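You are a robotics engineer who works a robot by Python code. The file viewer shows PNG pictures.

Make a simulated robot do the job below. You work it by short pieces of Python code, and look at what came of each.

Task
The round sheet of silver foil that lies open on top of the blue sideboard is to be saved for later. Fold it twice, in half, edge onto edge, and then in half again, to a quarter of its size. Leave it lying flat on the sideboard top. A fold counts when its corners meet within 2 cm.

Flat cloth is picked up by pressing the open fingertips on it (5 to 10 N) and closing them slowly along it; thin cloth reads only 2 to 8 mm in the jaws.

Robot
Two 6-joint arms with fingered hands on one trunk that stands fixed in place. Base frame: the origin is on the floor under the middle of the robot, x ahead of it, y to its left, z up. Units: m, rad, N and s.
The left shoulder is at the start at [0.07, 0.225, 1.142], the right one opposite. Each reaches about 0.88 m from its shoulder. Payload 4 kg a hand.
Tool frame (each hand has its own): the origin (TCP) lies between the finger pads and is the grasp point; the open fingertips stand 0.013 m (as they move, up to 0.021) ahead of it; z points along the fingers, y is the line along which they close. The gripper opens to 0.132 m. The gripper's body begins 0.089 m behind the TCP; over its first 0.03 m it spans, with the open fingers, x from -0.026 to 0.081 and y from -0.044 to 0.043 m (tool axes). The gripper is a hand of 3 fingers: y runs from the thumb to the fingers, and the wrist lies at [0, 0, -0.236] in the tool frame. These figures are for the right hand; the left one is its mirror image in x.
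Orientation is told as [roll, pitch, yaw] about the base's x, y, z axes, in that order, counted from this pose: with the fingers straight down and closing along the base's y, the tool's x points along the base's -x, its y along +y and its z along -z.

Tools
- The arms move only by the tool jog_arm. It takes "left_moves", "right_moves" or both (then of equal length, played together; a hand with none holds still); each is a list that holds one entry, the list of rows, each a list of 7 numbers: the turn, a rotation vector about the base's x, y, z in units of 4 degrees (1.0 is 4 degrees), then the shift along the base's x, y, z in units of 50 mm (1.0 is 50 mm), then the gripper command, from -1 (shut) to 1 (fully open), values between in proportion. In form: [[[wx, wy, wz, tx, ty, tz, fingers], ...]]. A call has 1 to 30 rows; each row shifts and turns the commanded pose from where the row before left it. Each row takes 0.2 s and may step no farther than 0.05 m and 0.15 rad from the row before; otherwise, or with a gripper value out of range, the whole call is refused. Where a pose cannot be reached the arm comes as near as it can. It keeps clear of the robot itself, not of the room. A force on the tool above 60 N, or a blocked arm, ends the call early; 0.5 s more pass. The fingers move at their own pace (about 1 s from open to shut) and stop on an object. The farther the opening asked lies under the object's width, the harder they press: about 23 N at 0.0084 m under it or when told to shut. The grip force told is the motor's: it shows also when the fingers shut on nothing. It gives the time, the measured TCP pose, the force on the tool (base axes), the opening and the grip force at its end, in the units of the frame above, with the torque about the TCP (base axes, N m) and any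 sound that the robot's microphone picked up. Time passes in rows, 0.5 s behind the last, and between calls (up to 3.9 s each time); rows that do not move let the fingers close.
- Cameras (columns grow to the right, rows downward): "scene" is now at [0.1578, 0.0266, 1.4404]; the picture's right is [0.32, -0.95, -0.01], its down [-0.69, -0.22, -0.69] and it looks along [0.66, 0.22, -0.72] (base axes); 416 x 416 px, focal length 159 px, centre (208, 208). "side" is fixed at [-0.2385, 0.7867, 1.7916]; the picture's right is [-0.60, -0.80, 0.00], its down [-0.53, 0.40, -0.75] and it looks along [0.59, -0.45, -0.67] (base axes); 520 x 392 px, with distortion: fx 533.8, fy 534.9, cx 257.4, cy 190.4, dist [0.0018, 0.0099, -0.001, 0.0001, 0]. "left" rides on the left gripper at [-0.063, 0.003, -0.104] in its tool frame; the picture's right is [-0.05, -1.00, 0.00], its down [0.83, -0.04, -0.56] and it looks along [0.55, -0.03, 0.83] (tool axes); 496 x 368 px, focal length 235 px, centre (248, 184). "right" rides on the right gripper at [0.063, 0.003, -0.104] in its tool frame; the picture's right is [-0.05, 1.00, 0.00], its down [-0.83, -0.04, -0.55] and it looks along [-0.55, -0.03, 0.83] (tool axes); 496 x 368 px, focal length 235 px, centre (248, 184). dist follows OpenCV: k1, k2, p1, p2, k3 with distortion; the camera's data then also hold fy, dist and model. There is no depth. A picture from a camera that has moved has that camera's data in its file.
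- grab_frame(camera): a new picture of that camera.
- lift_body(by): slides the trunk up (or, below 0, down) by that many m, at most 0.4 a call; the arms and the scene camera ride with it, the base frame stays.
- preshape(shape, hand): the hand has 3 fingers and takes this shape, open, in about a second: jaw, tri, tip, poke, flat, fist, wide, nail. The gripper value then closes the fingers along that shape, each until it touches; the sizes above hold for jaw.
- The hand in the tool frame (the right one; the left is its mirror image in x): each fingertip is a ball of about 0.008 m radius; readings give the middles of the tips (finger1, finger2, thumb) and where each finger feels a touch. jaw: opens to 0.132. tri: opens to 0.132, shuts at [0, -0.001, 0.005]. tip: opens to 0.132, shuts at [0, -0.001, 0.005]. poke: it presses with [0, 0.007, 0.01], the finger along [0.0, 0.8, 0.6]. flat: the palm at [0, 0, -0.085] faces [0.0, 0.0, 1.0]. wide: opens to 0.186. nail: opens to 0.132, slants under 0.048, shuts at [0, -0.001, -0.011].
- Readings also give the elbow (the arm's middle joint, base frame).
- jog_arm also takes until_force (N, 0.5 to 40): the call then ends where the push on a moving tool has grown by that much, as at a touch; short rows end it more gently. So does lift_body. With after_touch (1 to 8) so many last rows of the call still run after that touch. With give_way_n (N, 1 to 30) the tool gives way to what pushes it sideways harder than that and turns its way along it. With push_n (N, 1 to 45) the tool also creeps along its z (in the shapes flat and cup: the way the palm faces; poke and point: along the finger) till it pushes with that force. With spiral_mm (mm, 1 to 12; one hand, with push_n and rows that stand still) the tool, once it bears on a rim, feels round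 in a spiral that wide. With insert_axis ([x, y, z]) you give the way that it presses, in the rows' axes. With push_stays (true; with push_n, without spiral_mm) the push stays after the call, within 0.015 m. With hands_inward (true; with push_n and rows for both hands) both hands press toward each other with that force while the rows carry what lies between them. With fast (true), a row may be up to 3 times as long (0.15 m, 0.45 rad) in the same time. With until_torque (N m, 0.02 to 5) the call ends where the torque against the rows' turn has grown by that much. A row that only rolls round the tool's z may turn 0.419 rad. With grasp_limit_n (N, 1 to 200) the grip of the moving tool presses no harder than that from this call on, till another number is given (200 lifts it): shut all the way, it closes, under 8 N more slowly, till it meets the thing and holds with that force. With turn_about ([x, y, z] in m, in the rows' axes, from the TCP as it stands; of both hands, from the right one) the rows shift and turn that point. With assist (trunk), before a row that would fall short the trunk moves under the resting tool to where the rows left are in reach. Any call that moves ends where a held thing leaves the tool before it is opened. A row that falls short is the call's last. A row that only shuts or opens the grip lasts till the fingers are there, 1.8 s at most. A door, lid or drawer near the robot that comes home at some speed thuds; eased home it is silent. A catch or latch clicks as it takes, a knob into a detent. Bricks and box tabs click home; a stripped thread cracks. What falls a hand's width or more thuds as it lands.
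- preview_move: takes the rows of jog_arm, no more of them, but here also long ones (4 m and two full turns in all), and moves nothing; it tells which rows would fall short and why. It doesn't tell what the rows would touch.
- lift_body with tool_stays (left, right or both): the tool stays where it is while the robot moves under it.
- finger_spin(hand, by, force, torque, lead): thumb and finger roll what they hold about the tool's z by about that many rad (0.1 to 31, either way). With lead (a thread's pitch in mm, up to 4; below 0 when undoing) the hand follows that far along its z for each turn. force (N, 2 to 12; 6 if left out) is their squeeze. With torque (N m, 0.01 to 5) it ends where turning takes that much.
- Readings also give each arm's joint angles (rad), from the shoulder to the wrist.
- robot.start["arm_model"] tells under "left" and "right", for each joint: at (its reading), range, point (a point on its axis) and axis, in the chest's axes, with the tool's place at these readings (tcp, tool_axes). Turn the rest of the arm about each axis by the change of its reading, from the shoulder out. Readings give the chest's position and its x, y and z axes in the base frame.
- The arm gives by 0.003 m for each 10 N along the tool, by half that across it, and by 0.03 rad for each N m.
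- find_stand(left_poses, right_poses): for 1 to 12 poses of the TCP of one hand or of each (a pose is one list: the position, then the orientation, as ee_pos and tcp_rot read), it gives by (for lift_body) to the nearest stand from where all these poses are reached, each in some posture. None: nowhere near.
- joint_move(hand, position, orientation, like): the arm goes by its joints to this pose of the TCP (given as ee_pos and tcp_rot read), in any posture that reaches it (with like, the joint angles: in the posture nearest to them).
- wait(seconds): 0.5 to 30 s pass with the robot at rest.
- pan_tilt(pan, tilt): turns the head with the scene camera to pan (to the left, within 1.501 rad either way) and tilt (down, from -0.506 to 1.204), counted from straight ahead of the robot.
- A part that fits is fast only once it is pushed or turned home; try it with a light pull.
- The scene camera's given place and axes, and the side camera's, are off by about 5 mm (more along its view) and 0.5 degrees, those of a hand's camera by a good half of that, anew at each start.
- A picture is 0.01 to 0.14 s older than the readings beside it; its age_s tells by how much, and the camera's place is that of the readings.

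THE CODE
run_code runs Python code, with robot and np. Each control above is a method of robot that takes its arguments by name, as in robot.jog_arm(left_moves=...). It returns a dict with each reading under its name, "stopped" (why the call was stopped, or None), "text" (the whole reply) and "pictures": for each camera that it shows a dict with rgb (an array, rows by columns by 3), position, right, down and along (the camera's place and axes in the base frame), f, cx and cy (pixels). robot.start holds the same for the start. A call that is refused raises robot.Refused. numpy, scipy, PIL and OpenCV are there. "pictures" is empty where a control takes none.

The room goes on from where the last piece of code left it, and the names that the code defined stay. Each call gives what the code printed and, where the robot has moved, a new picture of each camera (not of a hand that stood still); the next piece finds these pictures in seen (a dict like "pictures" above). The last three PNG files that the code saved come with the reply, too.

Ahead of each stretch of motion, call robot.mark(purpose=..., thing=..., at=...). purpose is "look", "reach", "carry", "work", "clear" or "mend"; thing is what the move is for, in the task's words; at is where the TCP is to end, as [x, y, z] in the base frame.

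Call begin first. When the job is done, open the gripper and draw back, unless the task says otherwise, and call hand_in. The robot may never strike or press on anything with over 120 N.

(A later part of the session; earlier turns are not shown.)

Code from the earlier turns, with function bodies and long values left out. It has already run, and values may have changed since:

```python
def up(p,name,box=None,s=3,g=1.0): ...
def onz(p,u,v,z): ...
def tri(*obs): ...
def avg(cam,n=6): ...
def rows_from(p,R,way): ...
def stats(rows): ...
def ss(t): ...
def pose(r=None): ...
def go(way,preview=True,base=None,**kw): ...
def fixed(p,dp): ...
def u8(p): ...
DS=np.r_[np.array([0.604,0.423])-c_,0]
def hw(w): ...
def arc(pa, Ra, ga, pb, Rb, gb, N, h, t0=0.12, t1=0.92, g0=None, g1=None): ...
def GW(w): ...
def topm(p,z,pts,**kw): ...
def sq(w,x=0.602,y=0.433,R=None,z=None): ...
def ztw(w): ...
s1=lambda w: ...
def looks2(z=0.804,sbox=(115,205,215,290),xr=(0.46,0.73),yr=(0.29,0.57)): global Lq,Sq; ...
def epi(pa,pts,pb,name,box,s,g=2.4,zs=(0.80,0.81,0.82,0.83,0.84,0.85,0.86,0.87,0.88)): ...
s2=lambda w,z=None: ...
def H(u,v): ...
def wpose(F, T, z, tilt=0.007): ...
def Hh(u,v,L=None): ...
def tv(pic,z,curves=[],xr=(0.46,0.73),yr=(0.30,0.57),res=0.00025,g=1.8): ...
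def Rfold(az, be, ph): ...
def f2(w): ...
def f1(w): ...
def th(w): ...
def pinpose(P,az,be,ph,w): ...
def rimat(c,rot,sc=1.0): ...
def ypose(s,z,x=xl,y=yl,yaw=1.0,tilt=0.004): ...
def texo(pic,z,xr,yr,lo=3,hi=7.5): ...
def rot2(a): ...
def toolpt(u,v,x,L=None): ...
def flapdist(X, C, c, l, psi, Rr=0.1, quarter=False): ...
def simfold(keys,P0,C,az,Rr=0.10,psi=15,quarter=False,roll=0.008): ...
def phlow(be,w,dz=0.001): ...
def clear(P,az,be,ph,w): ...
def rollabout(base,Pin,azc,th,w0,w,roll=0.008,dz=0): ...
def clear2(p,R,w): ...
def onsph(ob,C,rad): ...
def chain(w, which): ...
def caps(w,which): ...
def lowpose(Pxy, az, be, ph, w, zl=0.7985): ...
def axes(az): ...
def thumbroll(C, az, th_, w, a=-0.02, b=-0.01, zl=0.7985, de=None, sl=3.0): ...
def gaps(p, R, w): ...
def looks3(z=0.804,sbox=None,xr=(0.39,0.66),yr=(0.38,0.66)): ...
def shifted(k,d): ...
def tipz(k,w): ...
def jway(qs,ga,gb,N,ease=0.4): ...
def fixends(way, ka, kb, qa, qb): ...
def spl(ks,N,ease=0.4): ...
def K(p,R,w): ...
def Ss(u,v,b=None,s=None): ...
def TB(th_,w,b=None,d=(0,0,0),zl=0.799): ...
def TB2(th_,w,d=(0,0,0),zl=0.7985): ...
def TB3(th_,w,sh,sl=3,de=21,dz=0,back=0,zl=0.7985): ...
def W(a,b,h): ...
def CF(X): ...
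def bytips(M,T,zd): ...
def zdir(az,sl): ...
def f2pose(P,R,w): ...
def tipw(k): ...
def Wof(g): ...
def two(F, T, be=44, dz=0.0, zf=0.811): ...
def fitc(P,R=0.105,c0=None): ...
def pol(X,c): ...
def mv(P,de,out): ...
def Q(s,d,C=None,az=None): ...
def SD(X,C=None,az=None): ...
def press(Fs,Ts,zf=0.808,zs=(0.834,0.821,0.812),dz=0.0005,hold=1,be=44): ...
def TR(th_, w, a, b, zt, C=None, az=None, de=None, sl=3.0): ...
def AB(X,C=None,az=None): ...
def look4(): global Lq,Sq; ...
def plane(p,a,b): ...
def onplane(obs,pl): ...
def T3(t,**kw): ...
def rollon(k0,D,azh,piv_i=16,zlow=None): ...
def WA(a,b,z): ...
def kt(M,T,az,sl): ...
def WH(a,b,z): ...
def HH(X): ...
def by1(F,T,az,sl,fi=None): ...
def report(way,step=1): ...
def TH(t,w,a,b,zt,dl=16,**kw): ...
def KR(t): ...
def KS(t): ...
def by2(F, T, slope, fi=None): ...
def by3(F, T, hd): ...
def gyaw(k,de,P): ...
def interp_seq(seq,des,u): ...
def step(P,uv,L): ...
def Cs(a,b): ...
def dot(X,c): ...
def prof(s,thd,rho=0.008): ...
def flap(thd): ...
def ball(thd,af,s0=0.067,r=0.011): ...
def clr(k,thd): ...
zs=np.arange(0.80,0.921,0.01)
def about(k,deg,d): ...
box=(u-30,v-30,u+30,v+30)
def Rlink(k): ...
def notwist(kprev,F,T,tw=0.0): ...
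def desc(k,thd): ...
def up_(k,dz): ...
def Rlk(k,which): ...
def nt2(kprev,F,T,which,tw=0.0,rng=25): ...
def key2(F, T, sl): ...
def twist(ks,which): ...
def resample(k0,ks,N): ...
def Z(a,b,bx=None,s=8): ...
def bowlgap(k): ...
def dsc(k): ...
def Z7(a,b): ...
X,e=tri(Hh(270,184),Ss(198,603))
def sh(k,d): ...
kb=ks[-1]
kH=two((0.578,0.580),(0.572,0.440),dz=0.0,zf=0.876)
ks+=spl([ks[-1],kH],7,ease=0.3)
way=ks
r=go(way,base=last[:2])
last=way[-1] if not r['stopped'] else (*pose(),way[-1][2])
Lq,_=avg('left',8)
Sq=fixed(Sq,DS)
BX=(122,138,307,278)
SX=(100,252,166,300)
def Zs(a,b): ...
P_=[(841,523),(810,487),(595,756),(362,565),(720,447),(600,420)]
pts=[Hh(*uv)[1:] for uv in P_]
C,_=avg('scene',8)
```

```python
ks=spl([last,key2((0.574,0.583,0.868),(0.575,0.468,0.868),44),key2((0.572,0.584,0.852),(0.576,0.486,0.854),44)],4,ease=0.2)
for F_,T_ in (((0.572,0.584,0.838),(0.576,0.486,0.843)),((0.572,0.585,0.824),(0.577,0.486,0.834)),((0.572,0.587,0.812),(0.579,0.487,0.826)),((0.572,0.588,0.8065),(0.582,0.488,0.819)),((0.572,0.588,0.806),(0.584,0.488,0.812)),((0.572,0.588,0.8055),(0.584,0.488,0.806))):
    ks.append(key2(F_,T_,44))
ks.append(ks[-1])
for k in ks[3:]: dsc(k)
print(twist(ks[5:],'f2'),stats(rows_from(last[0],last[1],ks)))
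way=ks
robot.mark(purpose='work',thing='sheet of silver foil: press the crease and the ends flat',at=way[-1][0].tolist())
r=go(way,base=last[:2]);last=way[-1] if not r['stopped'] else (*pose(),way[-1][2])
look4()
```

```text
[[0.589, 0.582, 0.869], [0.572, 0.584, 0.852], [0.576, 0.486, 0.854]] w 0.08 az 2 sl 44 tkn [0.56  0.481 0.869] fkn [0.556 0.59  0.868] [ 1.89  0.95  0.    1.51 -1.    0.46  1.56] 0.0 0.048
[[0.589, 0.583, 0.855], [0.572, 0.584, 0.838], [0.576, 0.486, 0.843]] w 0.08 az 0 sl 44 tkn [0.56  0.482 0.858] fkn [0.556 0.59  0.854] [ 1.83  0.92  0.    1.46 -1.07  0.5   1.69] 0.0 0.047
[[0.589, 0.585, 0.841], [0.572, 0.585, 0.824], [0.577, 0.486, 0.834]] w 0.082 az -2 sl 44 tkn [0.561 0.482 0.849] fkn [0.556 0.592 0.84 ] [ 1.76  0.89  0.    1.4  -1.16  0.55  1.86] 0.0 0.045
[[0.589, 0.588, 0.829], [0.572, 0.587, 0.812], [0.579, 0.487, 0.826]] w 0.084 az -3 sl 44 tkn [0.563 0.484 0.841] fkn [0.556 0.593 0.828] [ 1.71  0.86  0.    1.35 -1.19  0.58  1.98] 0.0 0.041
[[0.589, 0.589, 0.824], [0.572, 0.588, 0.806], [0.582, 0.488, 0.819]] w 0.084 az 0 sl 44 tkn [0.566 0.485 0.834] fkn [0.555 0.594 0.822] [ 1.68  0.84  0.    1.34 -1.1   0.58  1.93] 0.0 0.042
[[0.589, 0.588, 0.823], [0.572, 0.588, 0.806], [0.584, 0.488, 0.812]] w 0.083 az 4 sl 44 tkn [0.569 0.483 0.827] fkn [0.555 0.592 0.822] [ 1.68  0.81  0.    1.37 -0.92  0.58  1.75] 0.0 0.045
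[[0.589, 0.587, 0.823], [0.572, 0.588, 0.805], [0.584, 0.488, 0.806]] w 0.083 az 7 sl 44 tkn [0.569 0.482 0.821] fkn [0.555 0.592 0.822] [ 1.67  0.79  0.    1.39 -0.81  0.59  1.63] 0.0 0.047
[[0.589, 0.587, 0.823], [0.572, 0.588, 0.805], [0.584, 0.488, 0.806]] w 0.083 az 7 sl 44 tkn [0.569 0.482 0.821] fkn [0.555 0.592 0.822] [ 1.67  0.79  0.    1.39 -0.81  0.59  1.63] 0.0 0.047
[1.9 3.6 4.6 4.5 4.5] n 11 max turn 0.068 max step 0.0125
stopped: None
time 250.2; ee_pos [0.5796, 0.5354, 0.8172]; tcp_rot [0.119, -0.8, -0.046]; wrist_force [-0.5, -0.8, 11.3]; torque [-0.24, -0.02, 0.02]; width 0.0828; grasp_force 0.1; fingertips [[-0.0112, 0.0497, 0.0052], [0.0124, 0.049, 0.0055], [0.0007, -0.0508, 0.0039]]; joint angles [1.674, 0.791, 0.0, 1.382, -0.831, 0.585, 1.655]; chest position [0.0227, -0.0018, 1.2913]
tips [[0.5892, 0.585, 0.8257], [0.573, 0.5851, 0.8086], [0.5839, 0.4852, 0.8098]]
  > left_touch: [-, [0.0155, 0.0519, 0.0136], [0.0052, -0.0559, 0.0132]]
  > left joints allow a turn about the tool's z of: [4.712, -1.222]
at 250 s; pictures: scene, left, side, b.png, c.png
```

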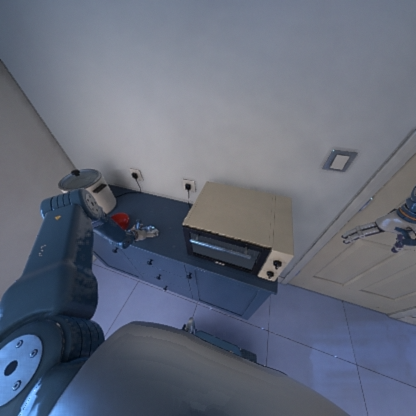

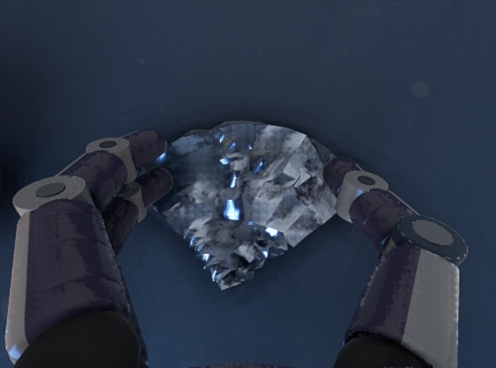

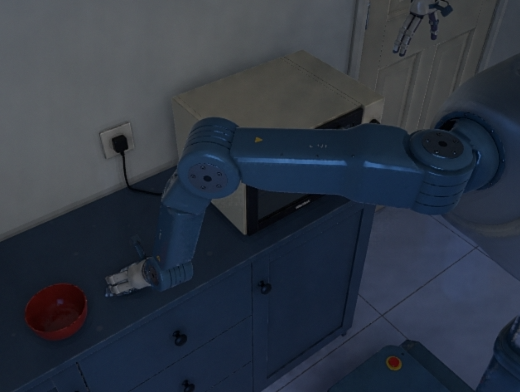

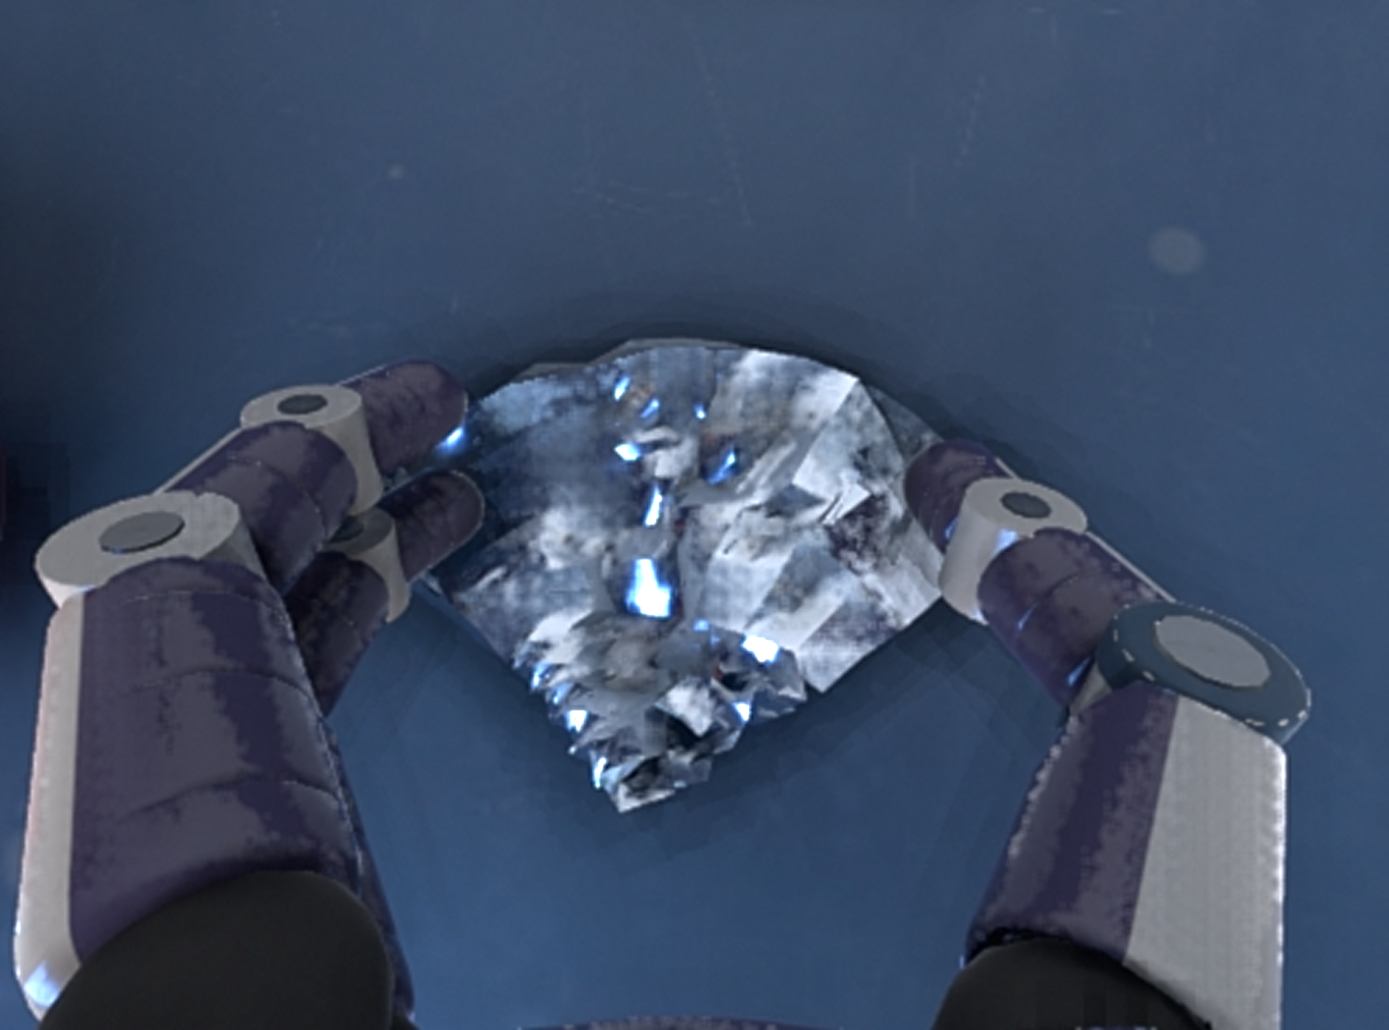

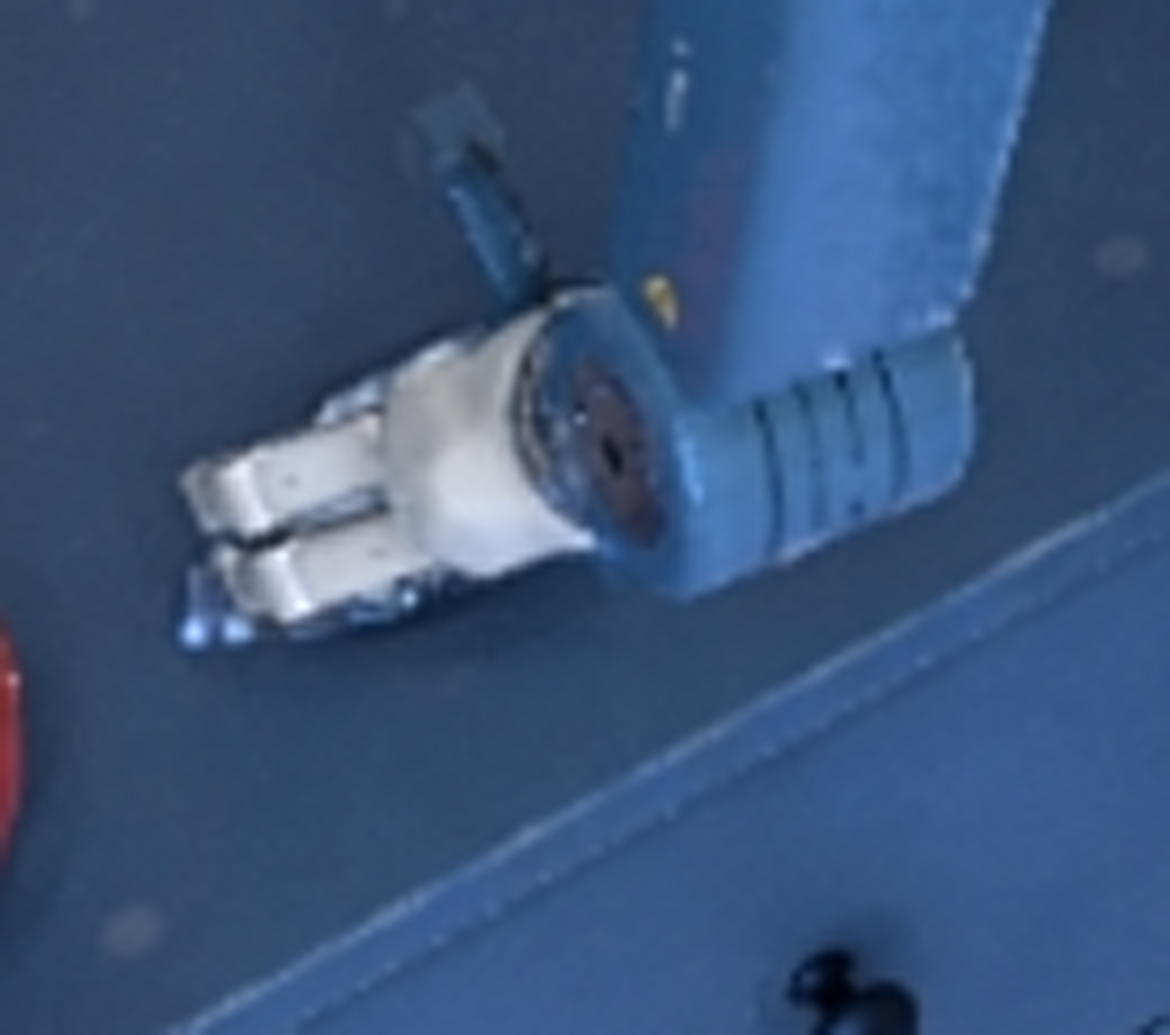

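```python
kb=last
ks=[up_(kb,0.005),up_(kb,0.014),up_(kb,0.032)]
kH=two((0.578,0.582),(0.578,0.452),dz=0.0,zf=0.885)
ks+=spl([ks[-1],kH],4,ease=0.3)
print(stats(rows_from(last[0],last[1],ks)))
way=ks
robot.mark(purpose='clear',thing='sheet of silver foil',at=way[-1][0].tolist())
r=go(way,base=last[:2]);last=way[-1] if not r['stopped'] else (*pose(),way[-1][2])
Lq,_=avg('left',8);Sq,_=avg('side',10);Sq=fixed(Sq,DS)
print(Lq['position'])
BX=(125,138,310,278);up(Lq,'b.png',box=BX,s=7,g=1.8)
up(Sq,'c.png',box=SX,s=19,g=2.4)
C,_=avg('scene',8);up(C,'d.png',box=box,s=16,g=1.6)
```

```text
n 7 max turn 0.030 max step 0.0180
stopped: None
time 252.1; ee_pos [0.5791, 0.517, 0.8905]; tcp_rot [0.09, -0.759, -0.13]; wrist_force [-0.1, 0.4, 0.4]; torque [0.02, -0.01, -0.01]; width 0.1119; grasp_force 0.1; fingertips [[-0.0116, 0.0642, 0.0059], [0.0112, 0.0634, 0.0061], [0.0001, -0.0652, 0.0044]]; joint angles [2.053, 1.009, 0.0, 1.592, -0.96, 0.312, 1.424]; chest position [0.0243, -0.0003, 1.291]
tips [[0.5959, 0.5798, 0.8984], [0.5796, 0.5812, 0.8825], [0.5777, 0.4521, 0.883]]
  > left joints allow a turn about the tool's z of: [4.538, -1.396]
[0.5523 0.5133 1.0101]
at 252 s; pictures: scene, left, side, b.png, c.png, d.png
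```

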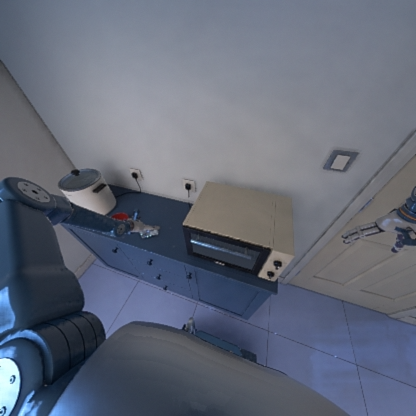

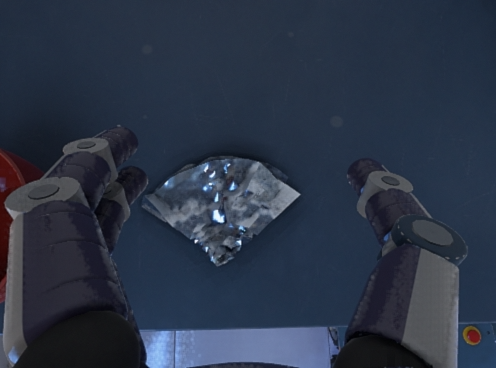

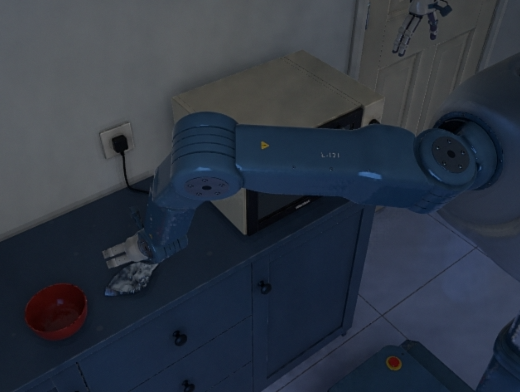

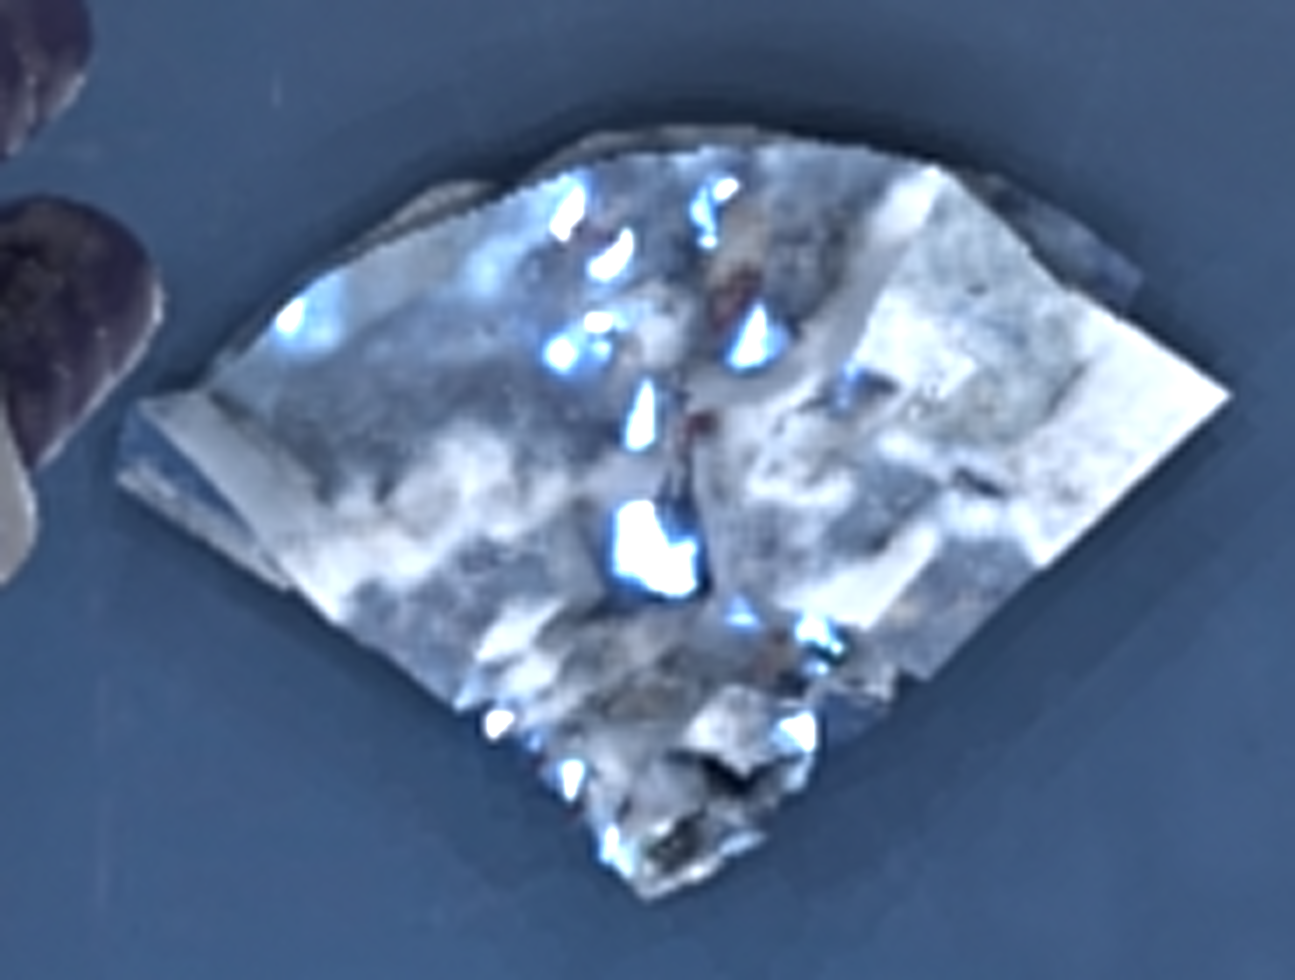

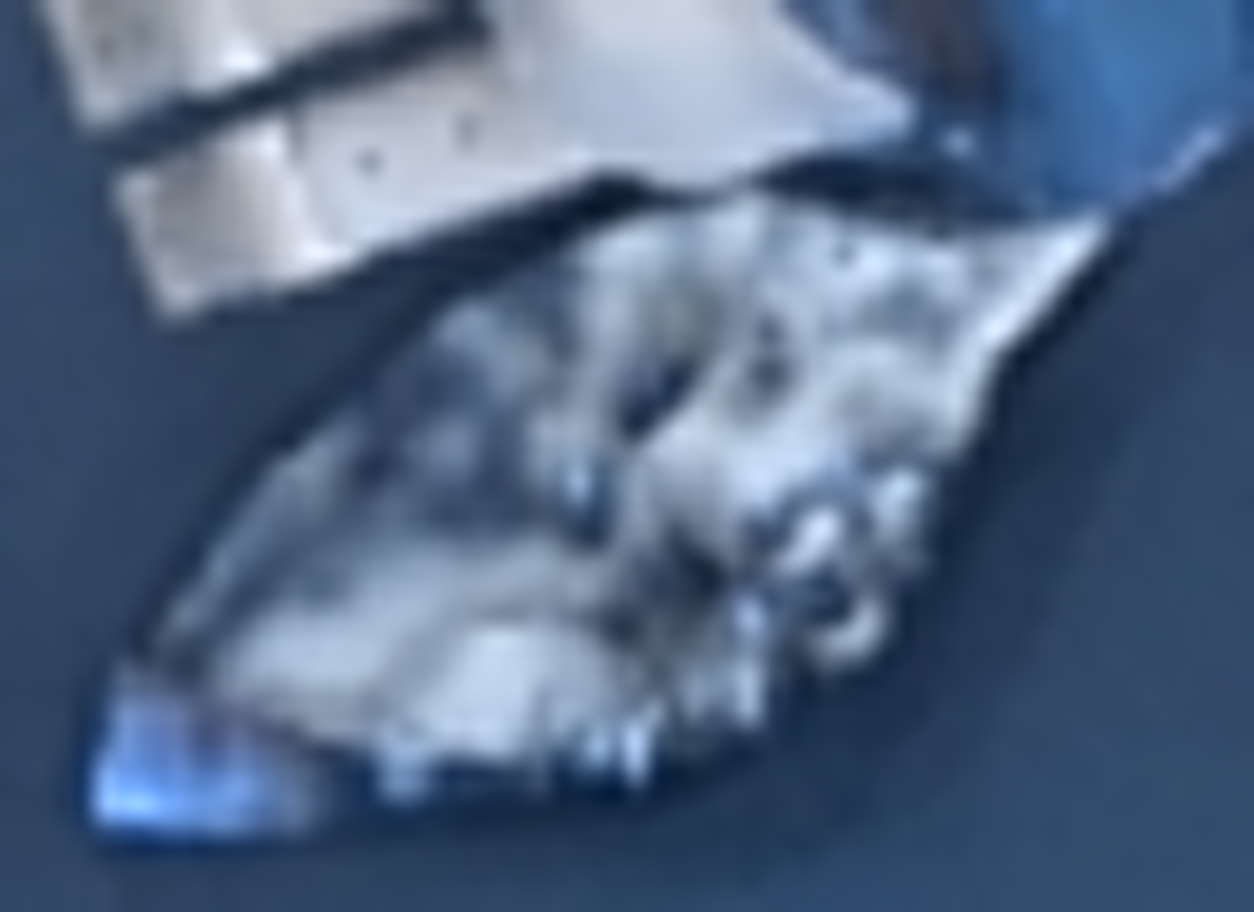

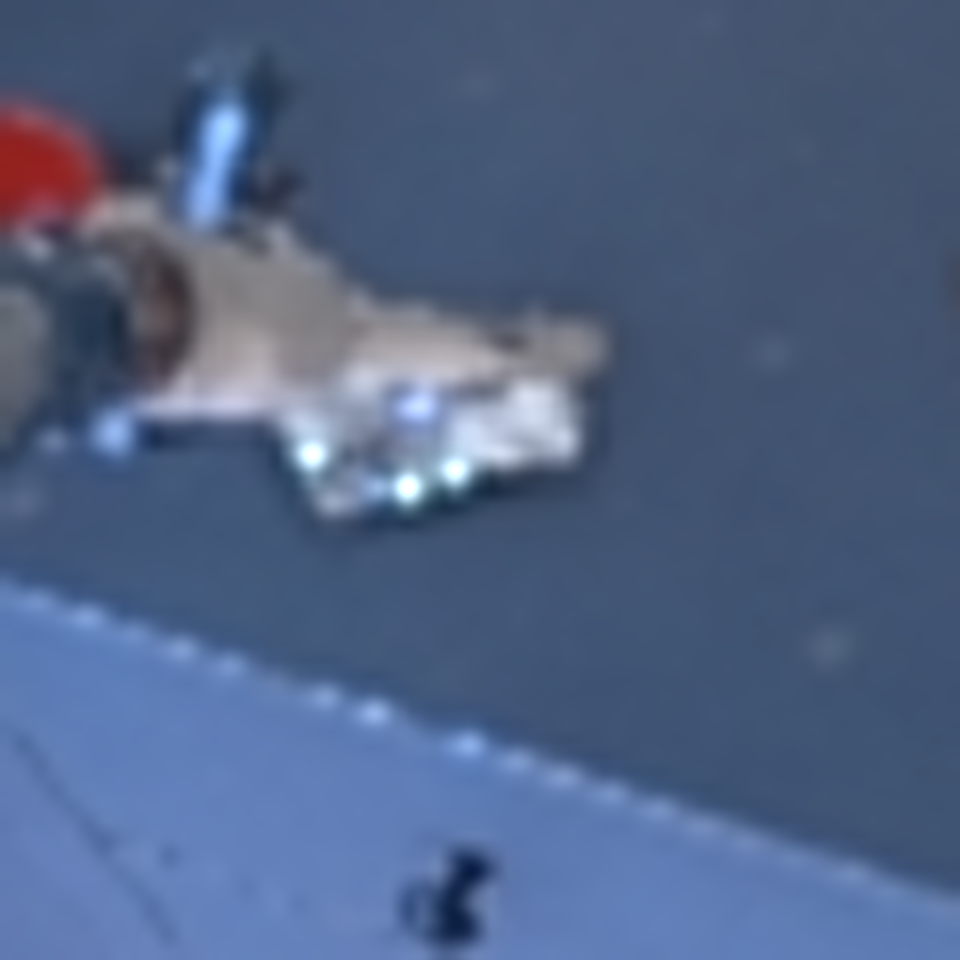

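```python
def Z7(a,b): return Z(a,b,BX,7)
for nm,a,b in [('far',(1232,395),(1118,220)),('apex',(648,898),(845,668)),('crf low',(118,478),(92,832)),('crf top',(140,402),(115,660)),('pleat',(945,168),(765,195)),('e',(928,682),(925,480)),('cr',(455,710),(545,790))]:
    X,e=tri(Z7(*a),Zs(*b));print(nm,X.round(4),np.round(e,4))
for nm,uv in [('near',(1145,270)),('bedge',(1122,312)),('brim',(995,175)),('brim',(700,125)),('brim',(460,182)),('rim',(1060,283)),('rim',(700,148)),('bedge',(890,705)),('bedge',(830,752))]:
    print(nm,uv,[onz(*Z7(*uv),z).round(4).tolist() for z in (0.806,0.815,0.825)])
pts=[Z7(*uv)[1:] for uv in [(1232,395),(1145,270),(995,175),(700,125),(700,148),(330,275)]]
epi(Lq,pts,Sq,'c.png',SX,19,zs=zs[:5],g=3.0)
up(Lq,'b.png',box=(240,150,310,220),s=15,g=2.2)
```

```text
far [0.5773 0.4733 0.8116] [0.0004 0.0004]
apex [0.523  0.5403 0.8288] [0.0022 0.0022]
crf low [0.5736 0.6147 0.8033] [0.0011 0.0011]
crf top [0.581  0.6044 0.8204] [0.0014 0.0014]
pleat [0.6065 0.507  0.8132] [0.0002 0.0002]
e [0.5456 0.5136 0.8227] [0.0019 0.0019]
cr [0.5433 0.5696 0.8078] [0.0008 0.0008]
near (1145, 270) [[0.5943, 0.4824, 0.806], [0.5925, 0.4837, 0.815], [0.5904, 0.4853, 0.825]]
bedge (1122, 312) [[0.5891, 0.4856, 0.806], [0.5874, 0.4868, 0.815], [0.5856, 0.4882, 0.825]]
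brim (995, 175) [[0.6074, 0.5007, 0.806], [0.605, 0.5012, 0.815], [0.6023, 0.5019, 0.825]]
brim (700, 125) [[0.6156, 0.5384, 0.806], [0.6128, 0.5373, 0.815], [0.6097, 0.5361, 0.825]]
brim (460, 182) [[0.6093, 0.5695, 0.806], [0.6067, 0.5671, 0.815], [0.604, 0.5643, 0.825]]
rim (1060, 283) [[0.5931, 0.4932, 0.806], [0.5913, 0.494, 0.815], [0.5893, 0.495, 0.825]]
rim (700, 148) [[0.6125, 0.5384, 0.806], [0.6099, 0.5373, 0.815], [0.6069, 0.5361, 0.825]]
bedge (890, 705) [[0.5418, 0.5164, 0.806], [0.5423, 0.5163, 0.815], [0.5428, 0.5161, 0.825]]
bedge (830, 752) [[0.5365, 0.5238, 0.806], [0.5372, 0.5234, 0.815], [0.538, 0.5228, 0.825]]
at 252 s; pictures: c.png, b.png
```

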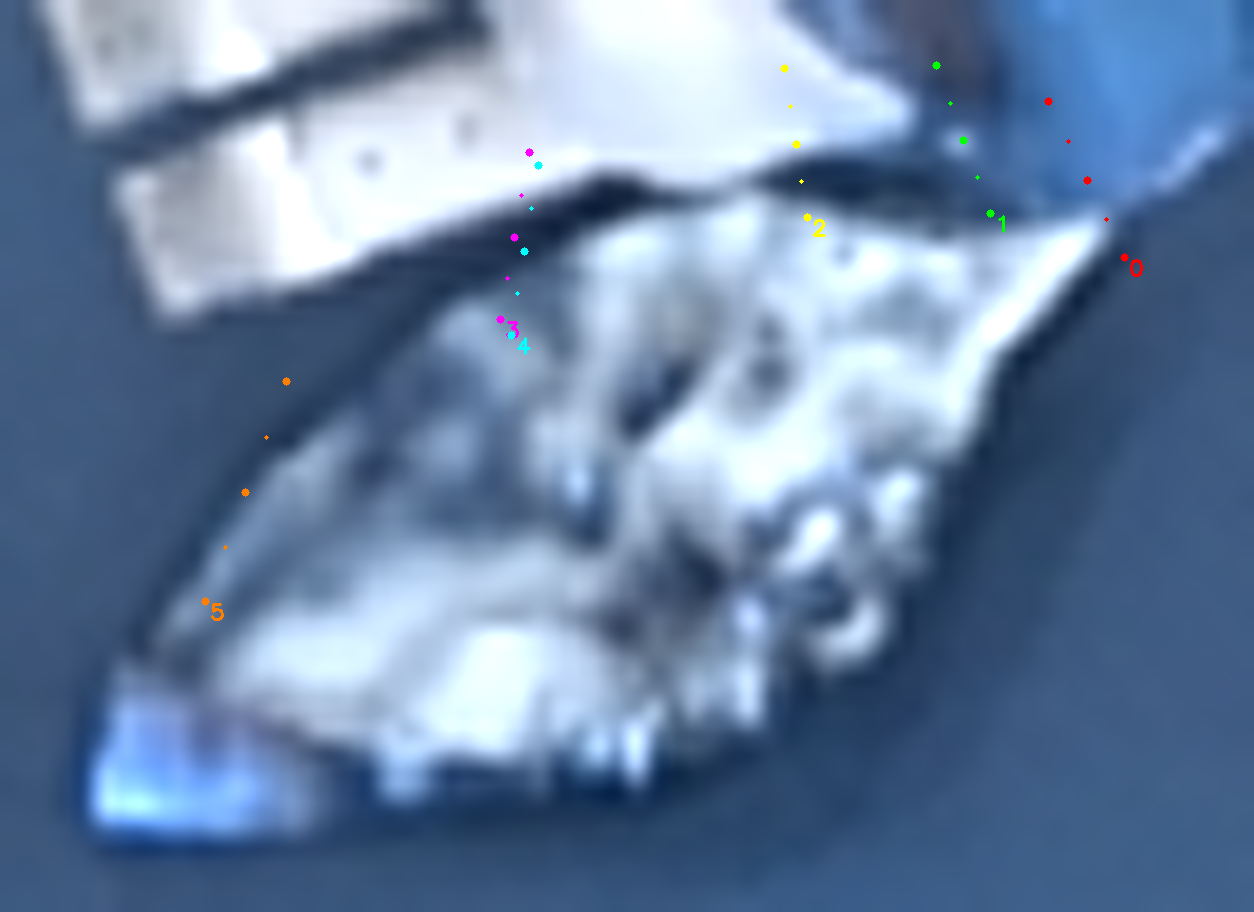

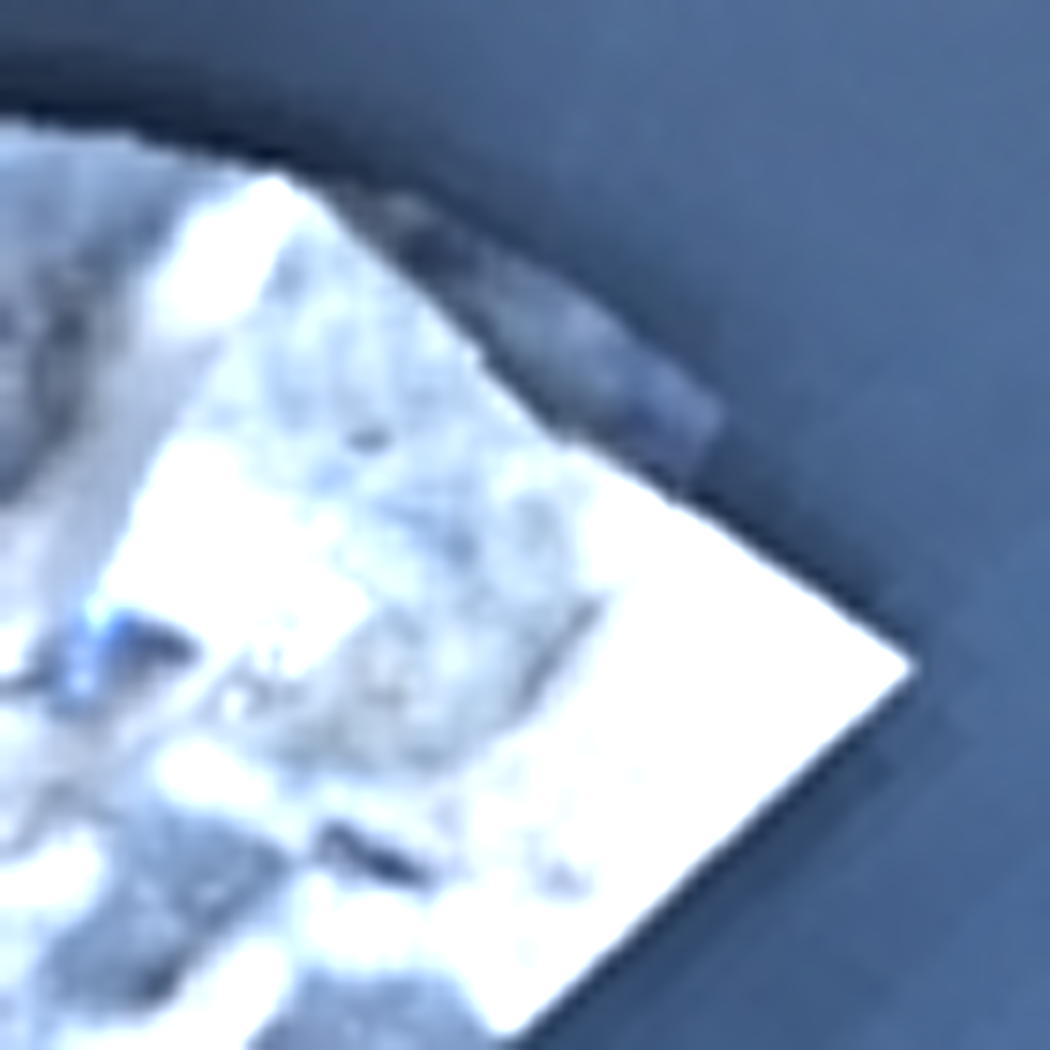

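```python
for T_ in ((0.598,0.527),(0.596,0.515),(0.592,0.505)):
    for sl in (44,54):
        for z in (0.86,0.806):
            k=key2((0.532,0.541,z),(*T_,z),sl);dsc(k);print('     ',gaps(k[0],k[1],Wof(k[2])))
k=key2((0.532,0.541,0.86),(0.598,0.527,0.86),44)
way=spl([last,k],12)+[key2((0.532,0.541,z),(0.598,0.527,z),44) for z in (0.84,0.82,0.806)]
rows=rows_from(last[0],last[1],way);print(stats(rows),robot.preview_move(left_moves=[rows])['text'])
```

```text
[[0.54, 0.556, 0.877], [0.532, 0.541, 0.86], [0.598, 0.527, 0.86]] w 0.049 az 79 sl 44 tkn [0.606 0.51  0.871] fkn [0.517 0.531 0.875] [1.79 0.36 0.   1.4  1.38 0.74 0.87] 0.0 0.084
      ([0.069, 0.052, 0.091, 0.104, 0.16, 0.136], 0.052)
[[0.54, 0.556, 0.823], [0.532, 0.541, 0.806], [0.598, 0.527, 0.806]] w 0.049 az 79 sl 44 tkn [0.606 0.51  0.817] fkn [0.517 0.531 0.821] [1.61 0.32 0.   1.24 1.43 0.69 0.89] 0.0 0.084
      ([0.015, -0.002, 0.037, 0.05, 0.106, 0.082], 0.052)
[[0.54, 0.559, 0.874], [0.532, 0.541, 0.86], [0.598, 0.527, 0.86]] w 0.049 az 79 sl 54 tkn [0.607 0.513 0.874] fkn [0.517 0.534 0.877] [1.85 0.44 0.   1.39 1.56 0.6  0.62] 0.0 0.082
      ([0.066, 0.052, 0.099, 0.119, 0.164, 0.155], 0.085)
[[0.54, 0.559, 0.82], [0.532, 0.541, 0.806], [0.598, 0.527, 0.806]] w 0.049 az 79 sl 54 tkn [0.607 0.513 0.82 ] fkn [0.517 0.534 0.823] [1.67 0.39 0.   1.24 1.61 0.54 0.64] 0.0 0.082
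      ([0.012, -0.002, 0.045, 0.065, 0.11, 0.101], 0.085)
[[0.542, 0.555, 0.877], [0.532, 0.541, 0.86], [0.596, 0.515, 0.86]] w 0.051 az 69 sl 44 tkn [0.601 0.497 0.871] fkn [0.515 0.534 0.875] [1.83 0.41 0.   1.53 1.07 0.72 1.  ] 0.0 0.086
      ([0.069, 0.052, 0.091, 0.105, 0.16, 0.136], 0.055)
[[0.542, 0.555, 0.823], [0.532, 0.541, 0.806], [0.596, 0.515, 0.806]] w 0.051 az 69 sl 44 tkn [0.601 0.497 0.817] fkn [0.515 0.534 0.821] [1.65 0.36 0.   1.37 1.09 0.67 1.05] 0.0 0.086
      ([0.015, -0.002, 0.037, 0.051, 0.106, 0.082], 0.055)
[[0.543, 0.557, 0.874], [0.532, 0.541, 0.86], [0.596, 0.515, 0.86]] w 0.051 az 69 sl 54 tkn [0.602 0.499 0.874] fkn [0.517 0.537 0.877] [1.89 0.48 0.   1.5  1.27 0.56 0.73] 0.0 0.083
      ([0.066, 0.052, 0.099, 0.119, 0.164, 0.155], 0.086)
[[0.543, 0.557, 0.82], [0.532, 0.541, 0.806], [0.596, 0.515, 0.806]] w 0.051 az 69 sl 54 tkn [0.602 0.499 0.82 ] fkn [0.517 0.537 0.823] [1.71 0.43 0.   1.35 1.27 0.5  0.8 ] 0.0 0.083
      ([0.012, -0.002, 0.045, 0.065, 0.11, 0.101], 0.086)
[[0.544, 0.553, 0.877], [0.532, 0.541, 0.86], [0.592, 0.505, 0.86]] w 0.052 az 60 sl 44 tkn [0.594 0.487 0.871] fkn [0.515 0.537 0.875] [1.86 0.46 0.   1.62 0.81 0.73 1.08] 0.0 0.087
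      ([0.069, 0.052, 0.091, 0.105, 0.16, 0.136], 0.066)
[[0.544, 0.553, 0.823], [0.532, 0.541, 0.806], [0.592, 0.505, 0.806]] w 0.052 az 60 sl 44 tkn [0.594 0.487 0.817] fkn [0.515 0.537 0.821] [1.68 0.4  0.   1.47 0.8  0.69 1.17] 0.0 0.087
      ([0.015, -0.002, 0.037, 0.051, 0.106, 0.082], 0.066)
[[0.545, 0.555, 0.874], [0.532, 0.541, 0.86], [0.592, 0.505, 0.86]] w 0.052 az 60 sl 54 tkn [0.595 0.489 0.874] fkn [0.516 0.539 0.877] [1.92 0.53 0.   1.57 1.01 0.54 0.81] 0.0 0.085
      ([0.066, 0.052, 0.099, 0.119, 0.164, 0.155], 0.092)
[[0.545, 0.555, 0.82], [0.532, 0.541, 0.806], [0.592, 0.505, 0.806]] w 0.052 az 60 sl 54 tkn [0.595 0.489 0.82 ] fkn [0.516 0.539 0.823] [1.74 0.47 0.   1.44 0.96 0.48 0.93] 0.0 0.085
      ([0.012, -0.002, 0.045, 0.065, 0.11, 0.101], 0.092)
n 15 max turn 0.130 max step 0.0200 every row is in reach
left fingertips at the last pose, as now bent (base frame): [[0.51, 0.566, 0.825], [0.502, 0.551, 0.808], [0.627, 0.516, 0.8]]
at 252 s; pictures: scene, side
```

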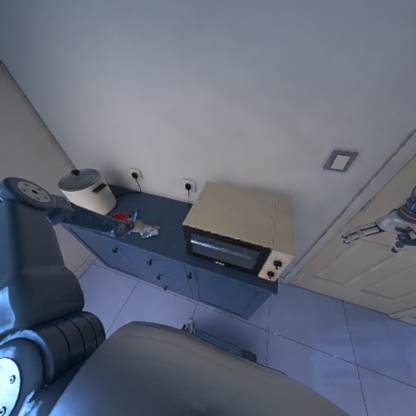

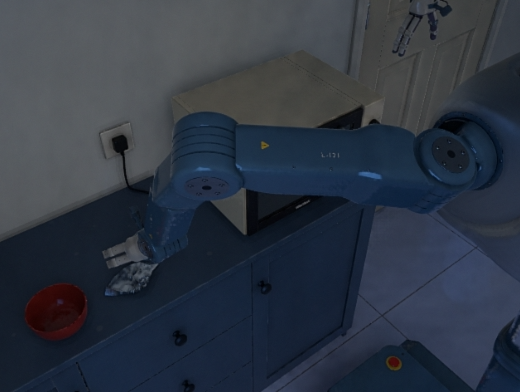

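```python
Fc=(0.574,0.593)
ks=spl([last,key2((*Fc,0.850),(0.557,0.464,0.852),44)],3,ease=0.2)
for zf,zt in ((0.832,0.836),(0.818,0.824),(0.810,0.817),(0.8055,0.813)):
    ks.append(key2((*Fc,zf),(0.552,0.466,zt),44))
ks.append(ks[-1])
for k in ks[2:]: dsc(k)
print(stats(rows_from(last[0],last[1],ks)))
way=ks
robot.mark(purpose='work',thing='sheet of silver foil: pin the crease, line up the ends',at=way[-1][0].tolist())
r=go(way,base=last[:2]);last=way[-1] if not r['stopped'] else (*pose(),way[-1][2])
look4()
```

```text
[[0.59, 0.589, 0.867], [0.574, 0.593, 0.85], [0.557, 0.464, 0.852]] w 0.113 az -8 sl 44 tkn [0.541 0.467 0.868] fkn [0.558 0.597 0.866] [ 1.88  0.99  0.    1.45 -1.4   0.49  1.81] 0.0 0.042
[[0.59, 0.588, 0.849], [0.574, 0.593, 0.832], [0.552, 0.466, 0.836]] w 0.111 az -11 sl 44 tkn [0.536 0.469 0.852] fkn [0.558 0.598 0.848] [ 1.78  0.95  0.    1.37 -1.47  0.57  1.92] 0.0 0.04
[[0.59, 0.589, 0.835], [0.574, 0.593, 0.818], [0.552, 0.466, 0.824]] w 0.111 az -12 sl 44 tkn [0.536 0.47  0.84 ] fkn [0.558 0.598 0.834] [ 1.71  0.91  0.    1.32 -1.46  0.62  1.97] 0.0 0.039
[[0.59, 0.589, 0.827], [0.574, 0.593, 0.81], [0.552, 0.466, 0.817]] w 0.112 az -12 sl 44 tkn [0.536 0.47  0.833] fkn [0.558 0.598 0.826] [ 1.67  0.89  0.    1.29 -1.45  0.65  2.  ] 0.0 0.039
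[[0.59, 0.589, 0.823], [0.574, 0.593, 0.805], [0.552, 0.466, 0.813]] w 0.112 az -12 sl 44 tkn [0.536 0.47  0.829] fkn [0.558 0.598 0.822] [ 1.65  0.88  0.    1.27 -1.44  0.66  2.01] 0.0 0.039
[[0.59, 0.589, 0.823], [0.574, 0.593, 0.805], [0.552, 0.466, 0.813]] w 0.112 az -12 sl 44 tkn [0.536 0.47  0.829] fkn [0.558 0.598 0.822] [ 1.65  0.88  0.    1.27 -1.44  0.66  2.01] 0.0 0.039
n 8 max turn 0.049 max step 0.0172
stopped: None
time 254.1; ee_pos [0.5651, 0.5288, 0.8186]; tcp_rot [0.038, -0.803, -0.268]; wrist_force [-1.7, -0.8, 8.5]; torque [0.59, -0.1, 0.07]; width 0.1118; grasp_force 0.0; fingertips [[-0.0119, 0.0621, 0.0068], [0.0122, 0.0643, 0.0047], [-0.0003, -0.0638, 0.0036]]; joint angles [1.641, 0.867, 0.0, 1.265, -1.44, 0.658, 2.002]; chest position [0.0237, -0.0007, 1.2924]
tips [[0.5926, 0.5859, 0.8241], [0.5756, 0.5927, 0.8083], [0.5526, 0.4663, 0.8146]]
  > left_touch: [-, [0.0159, 0.0688, 0.0128], -]
  > left joints allow a turn about the tool's z of: [5.061, -0.873]
at 254 s; pictures: scene, left, side, b.png, c.png
```

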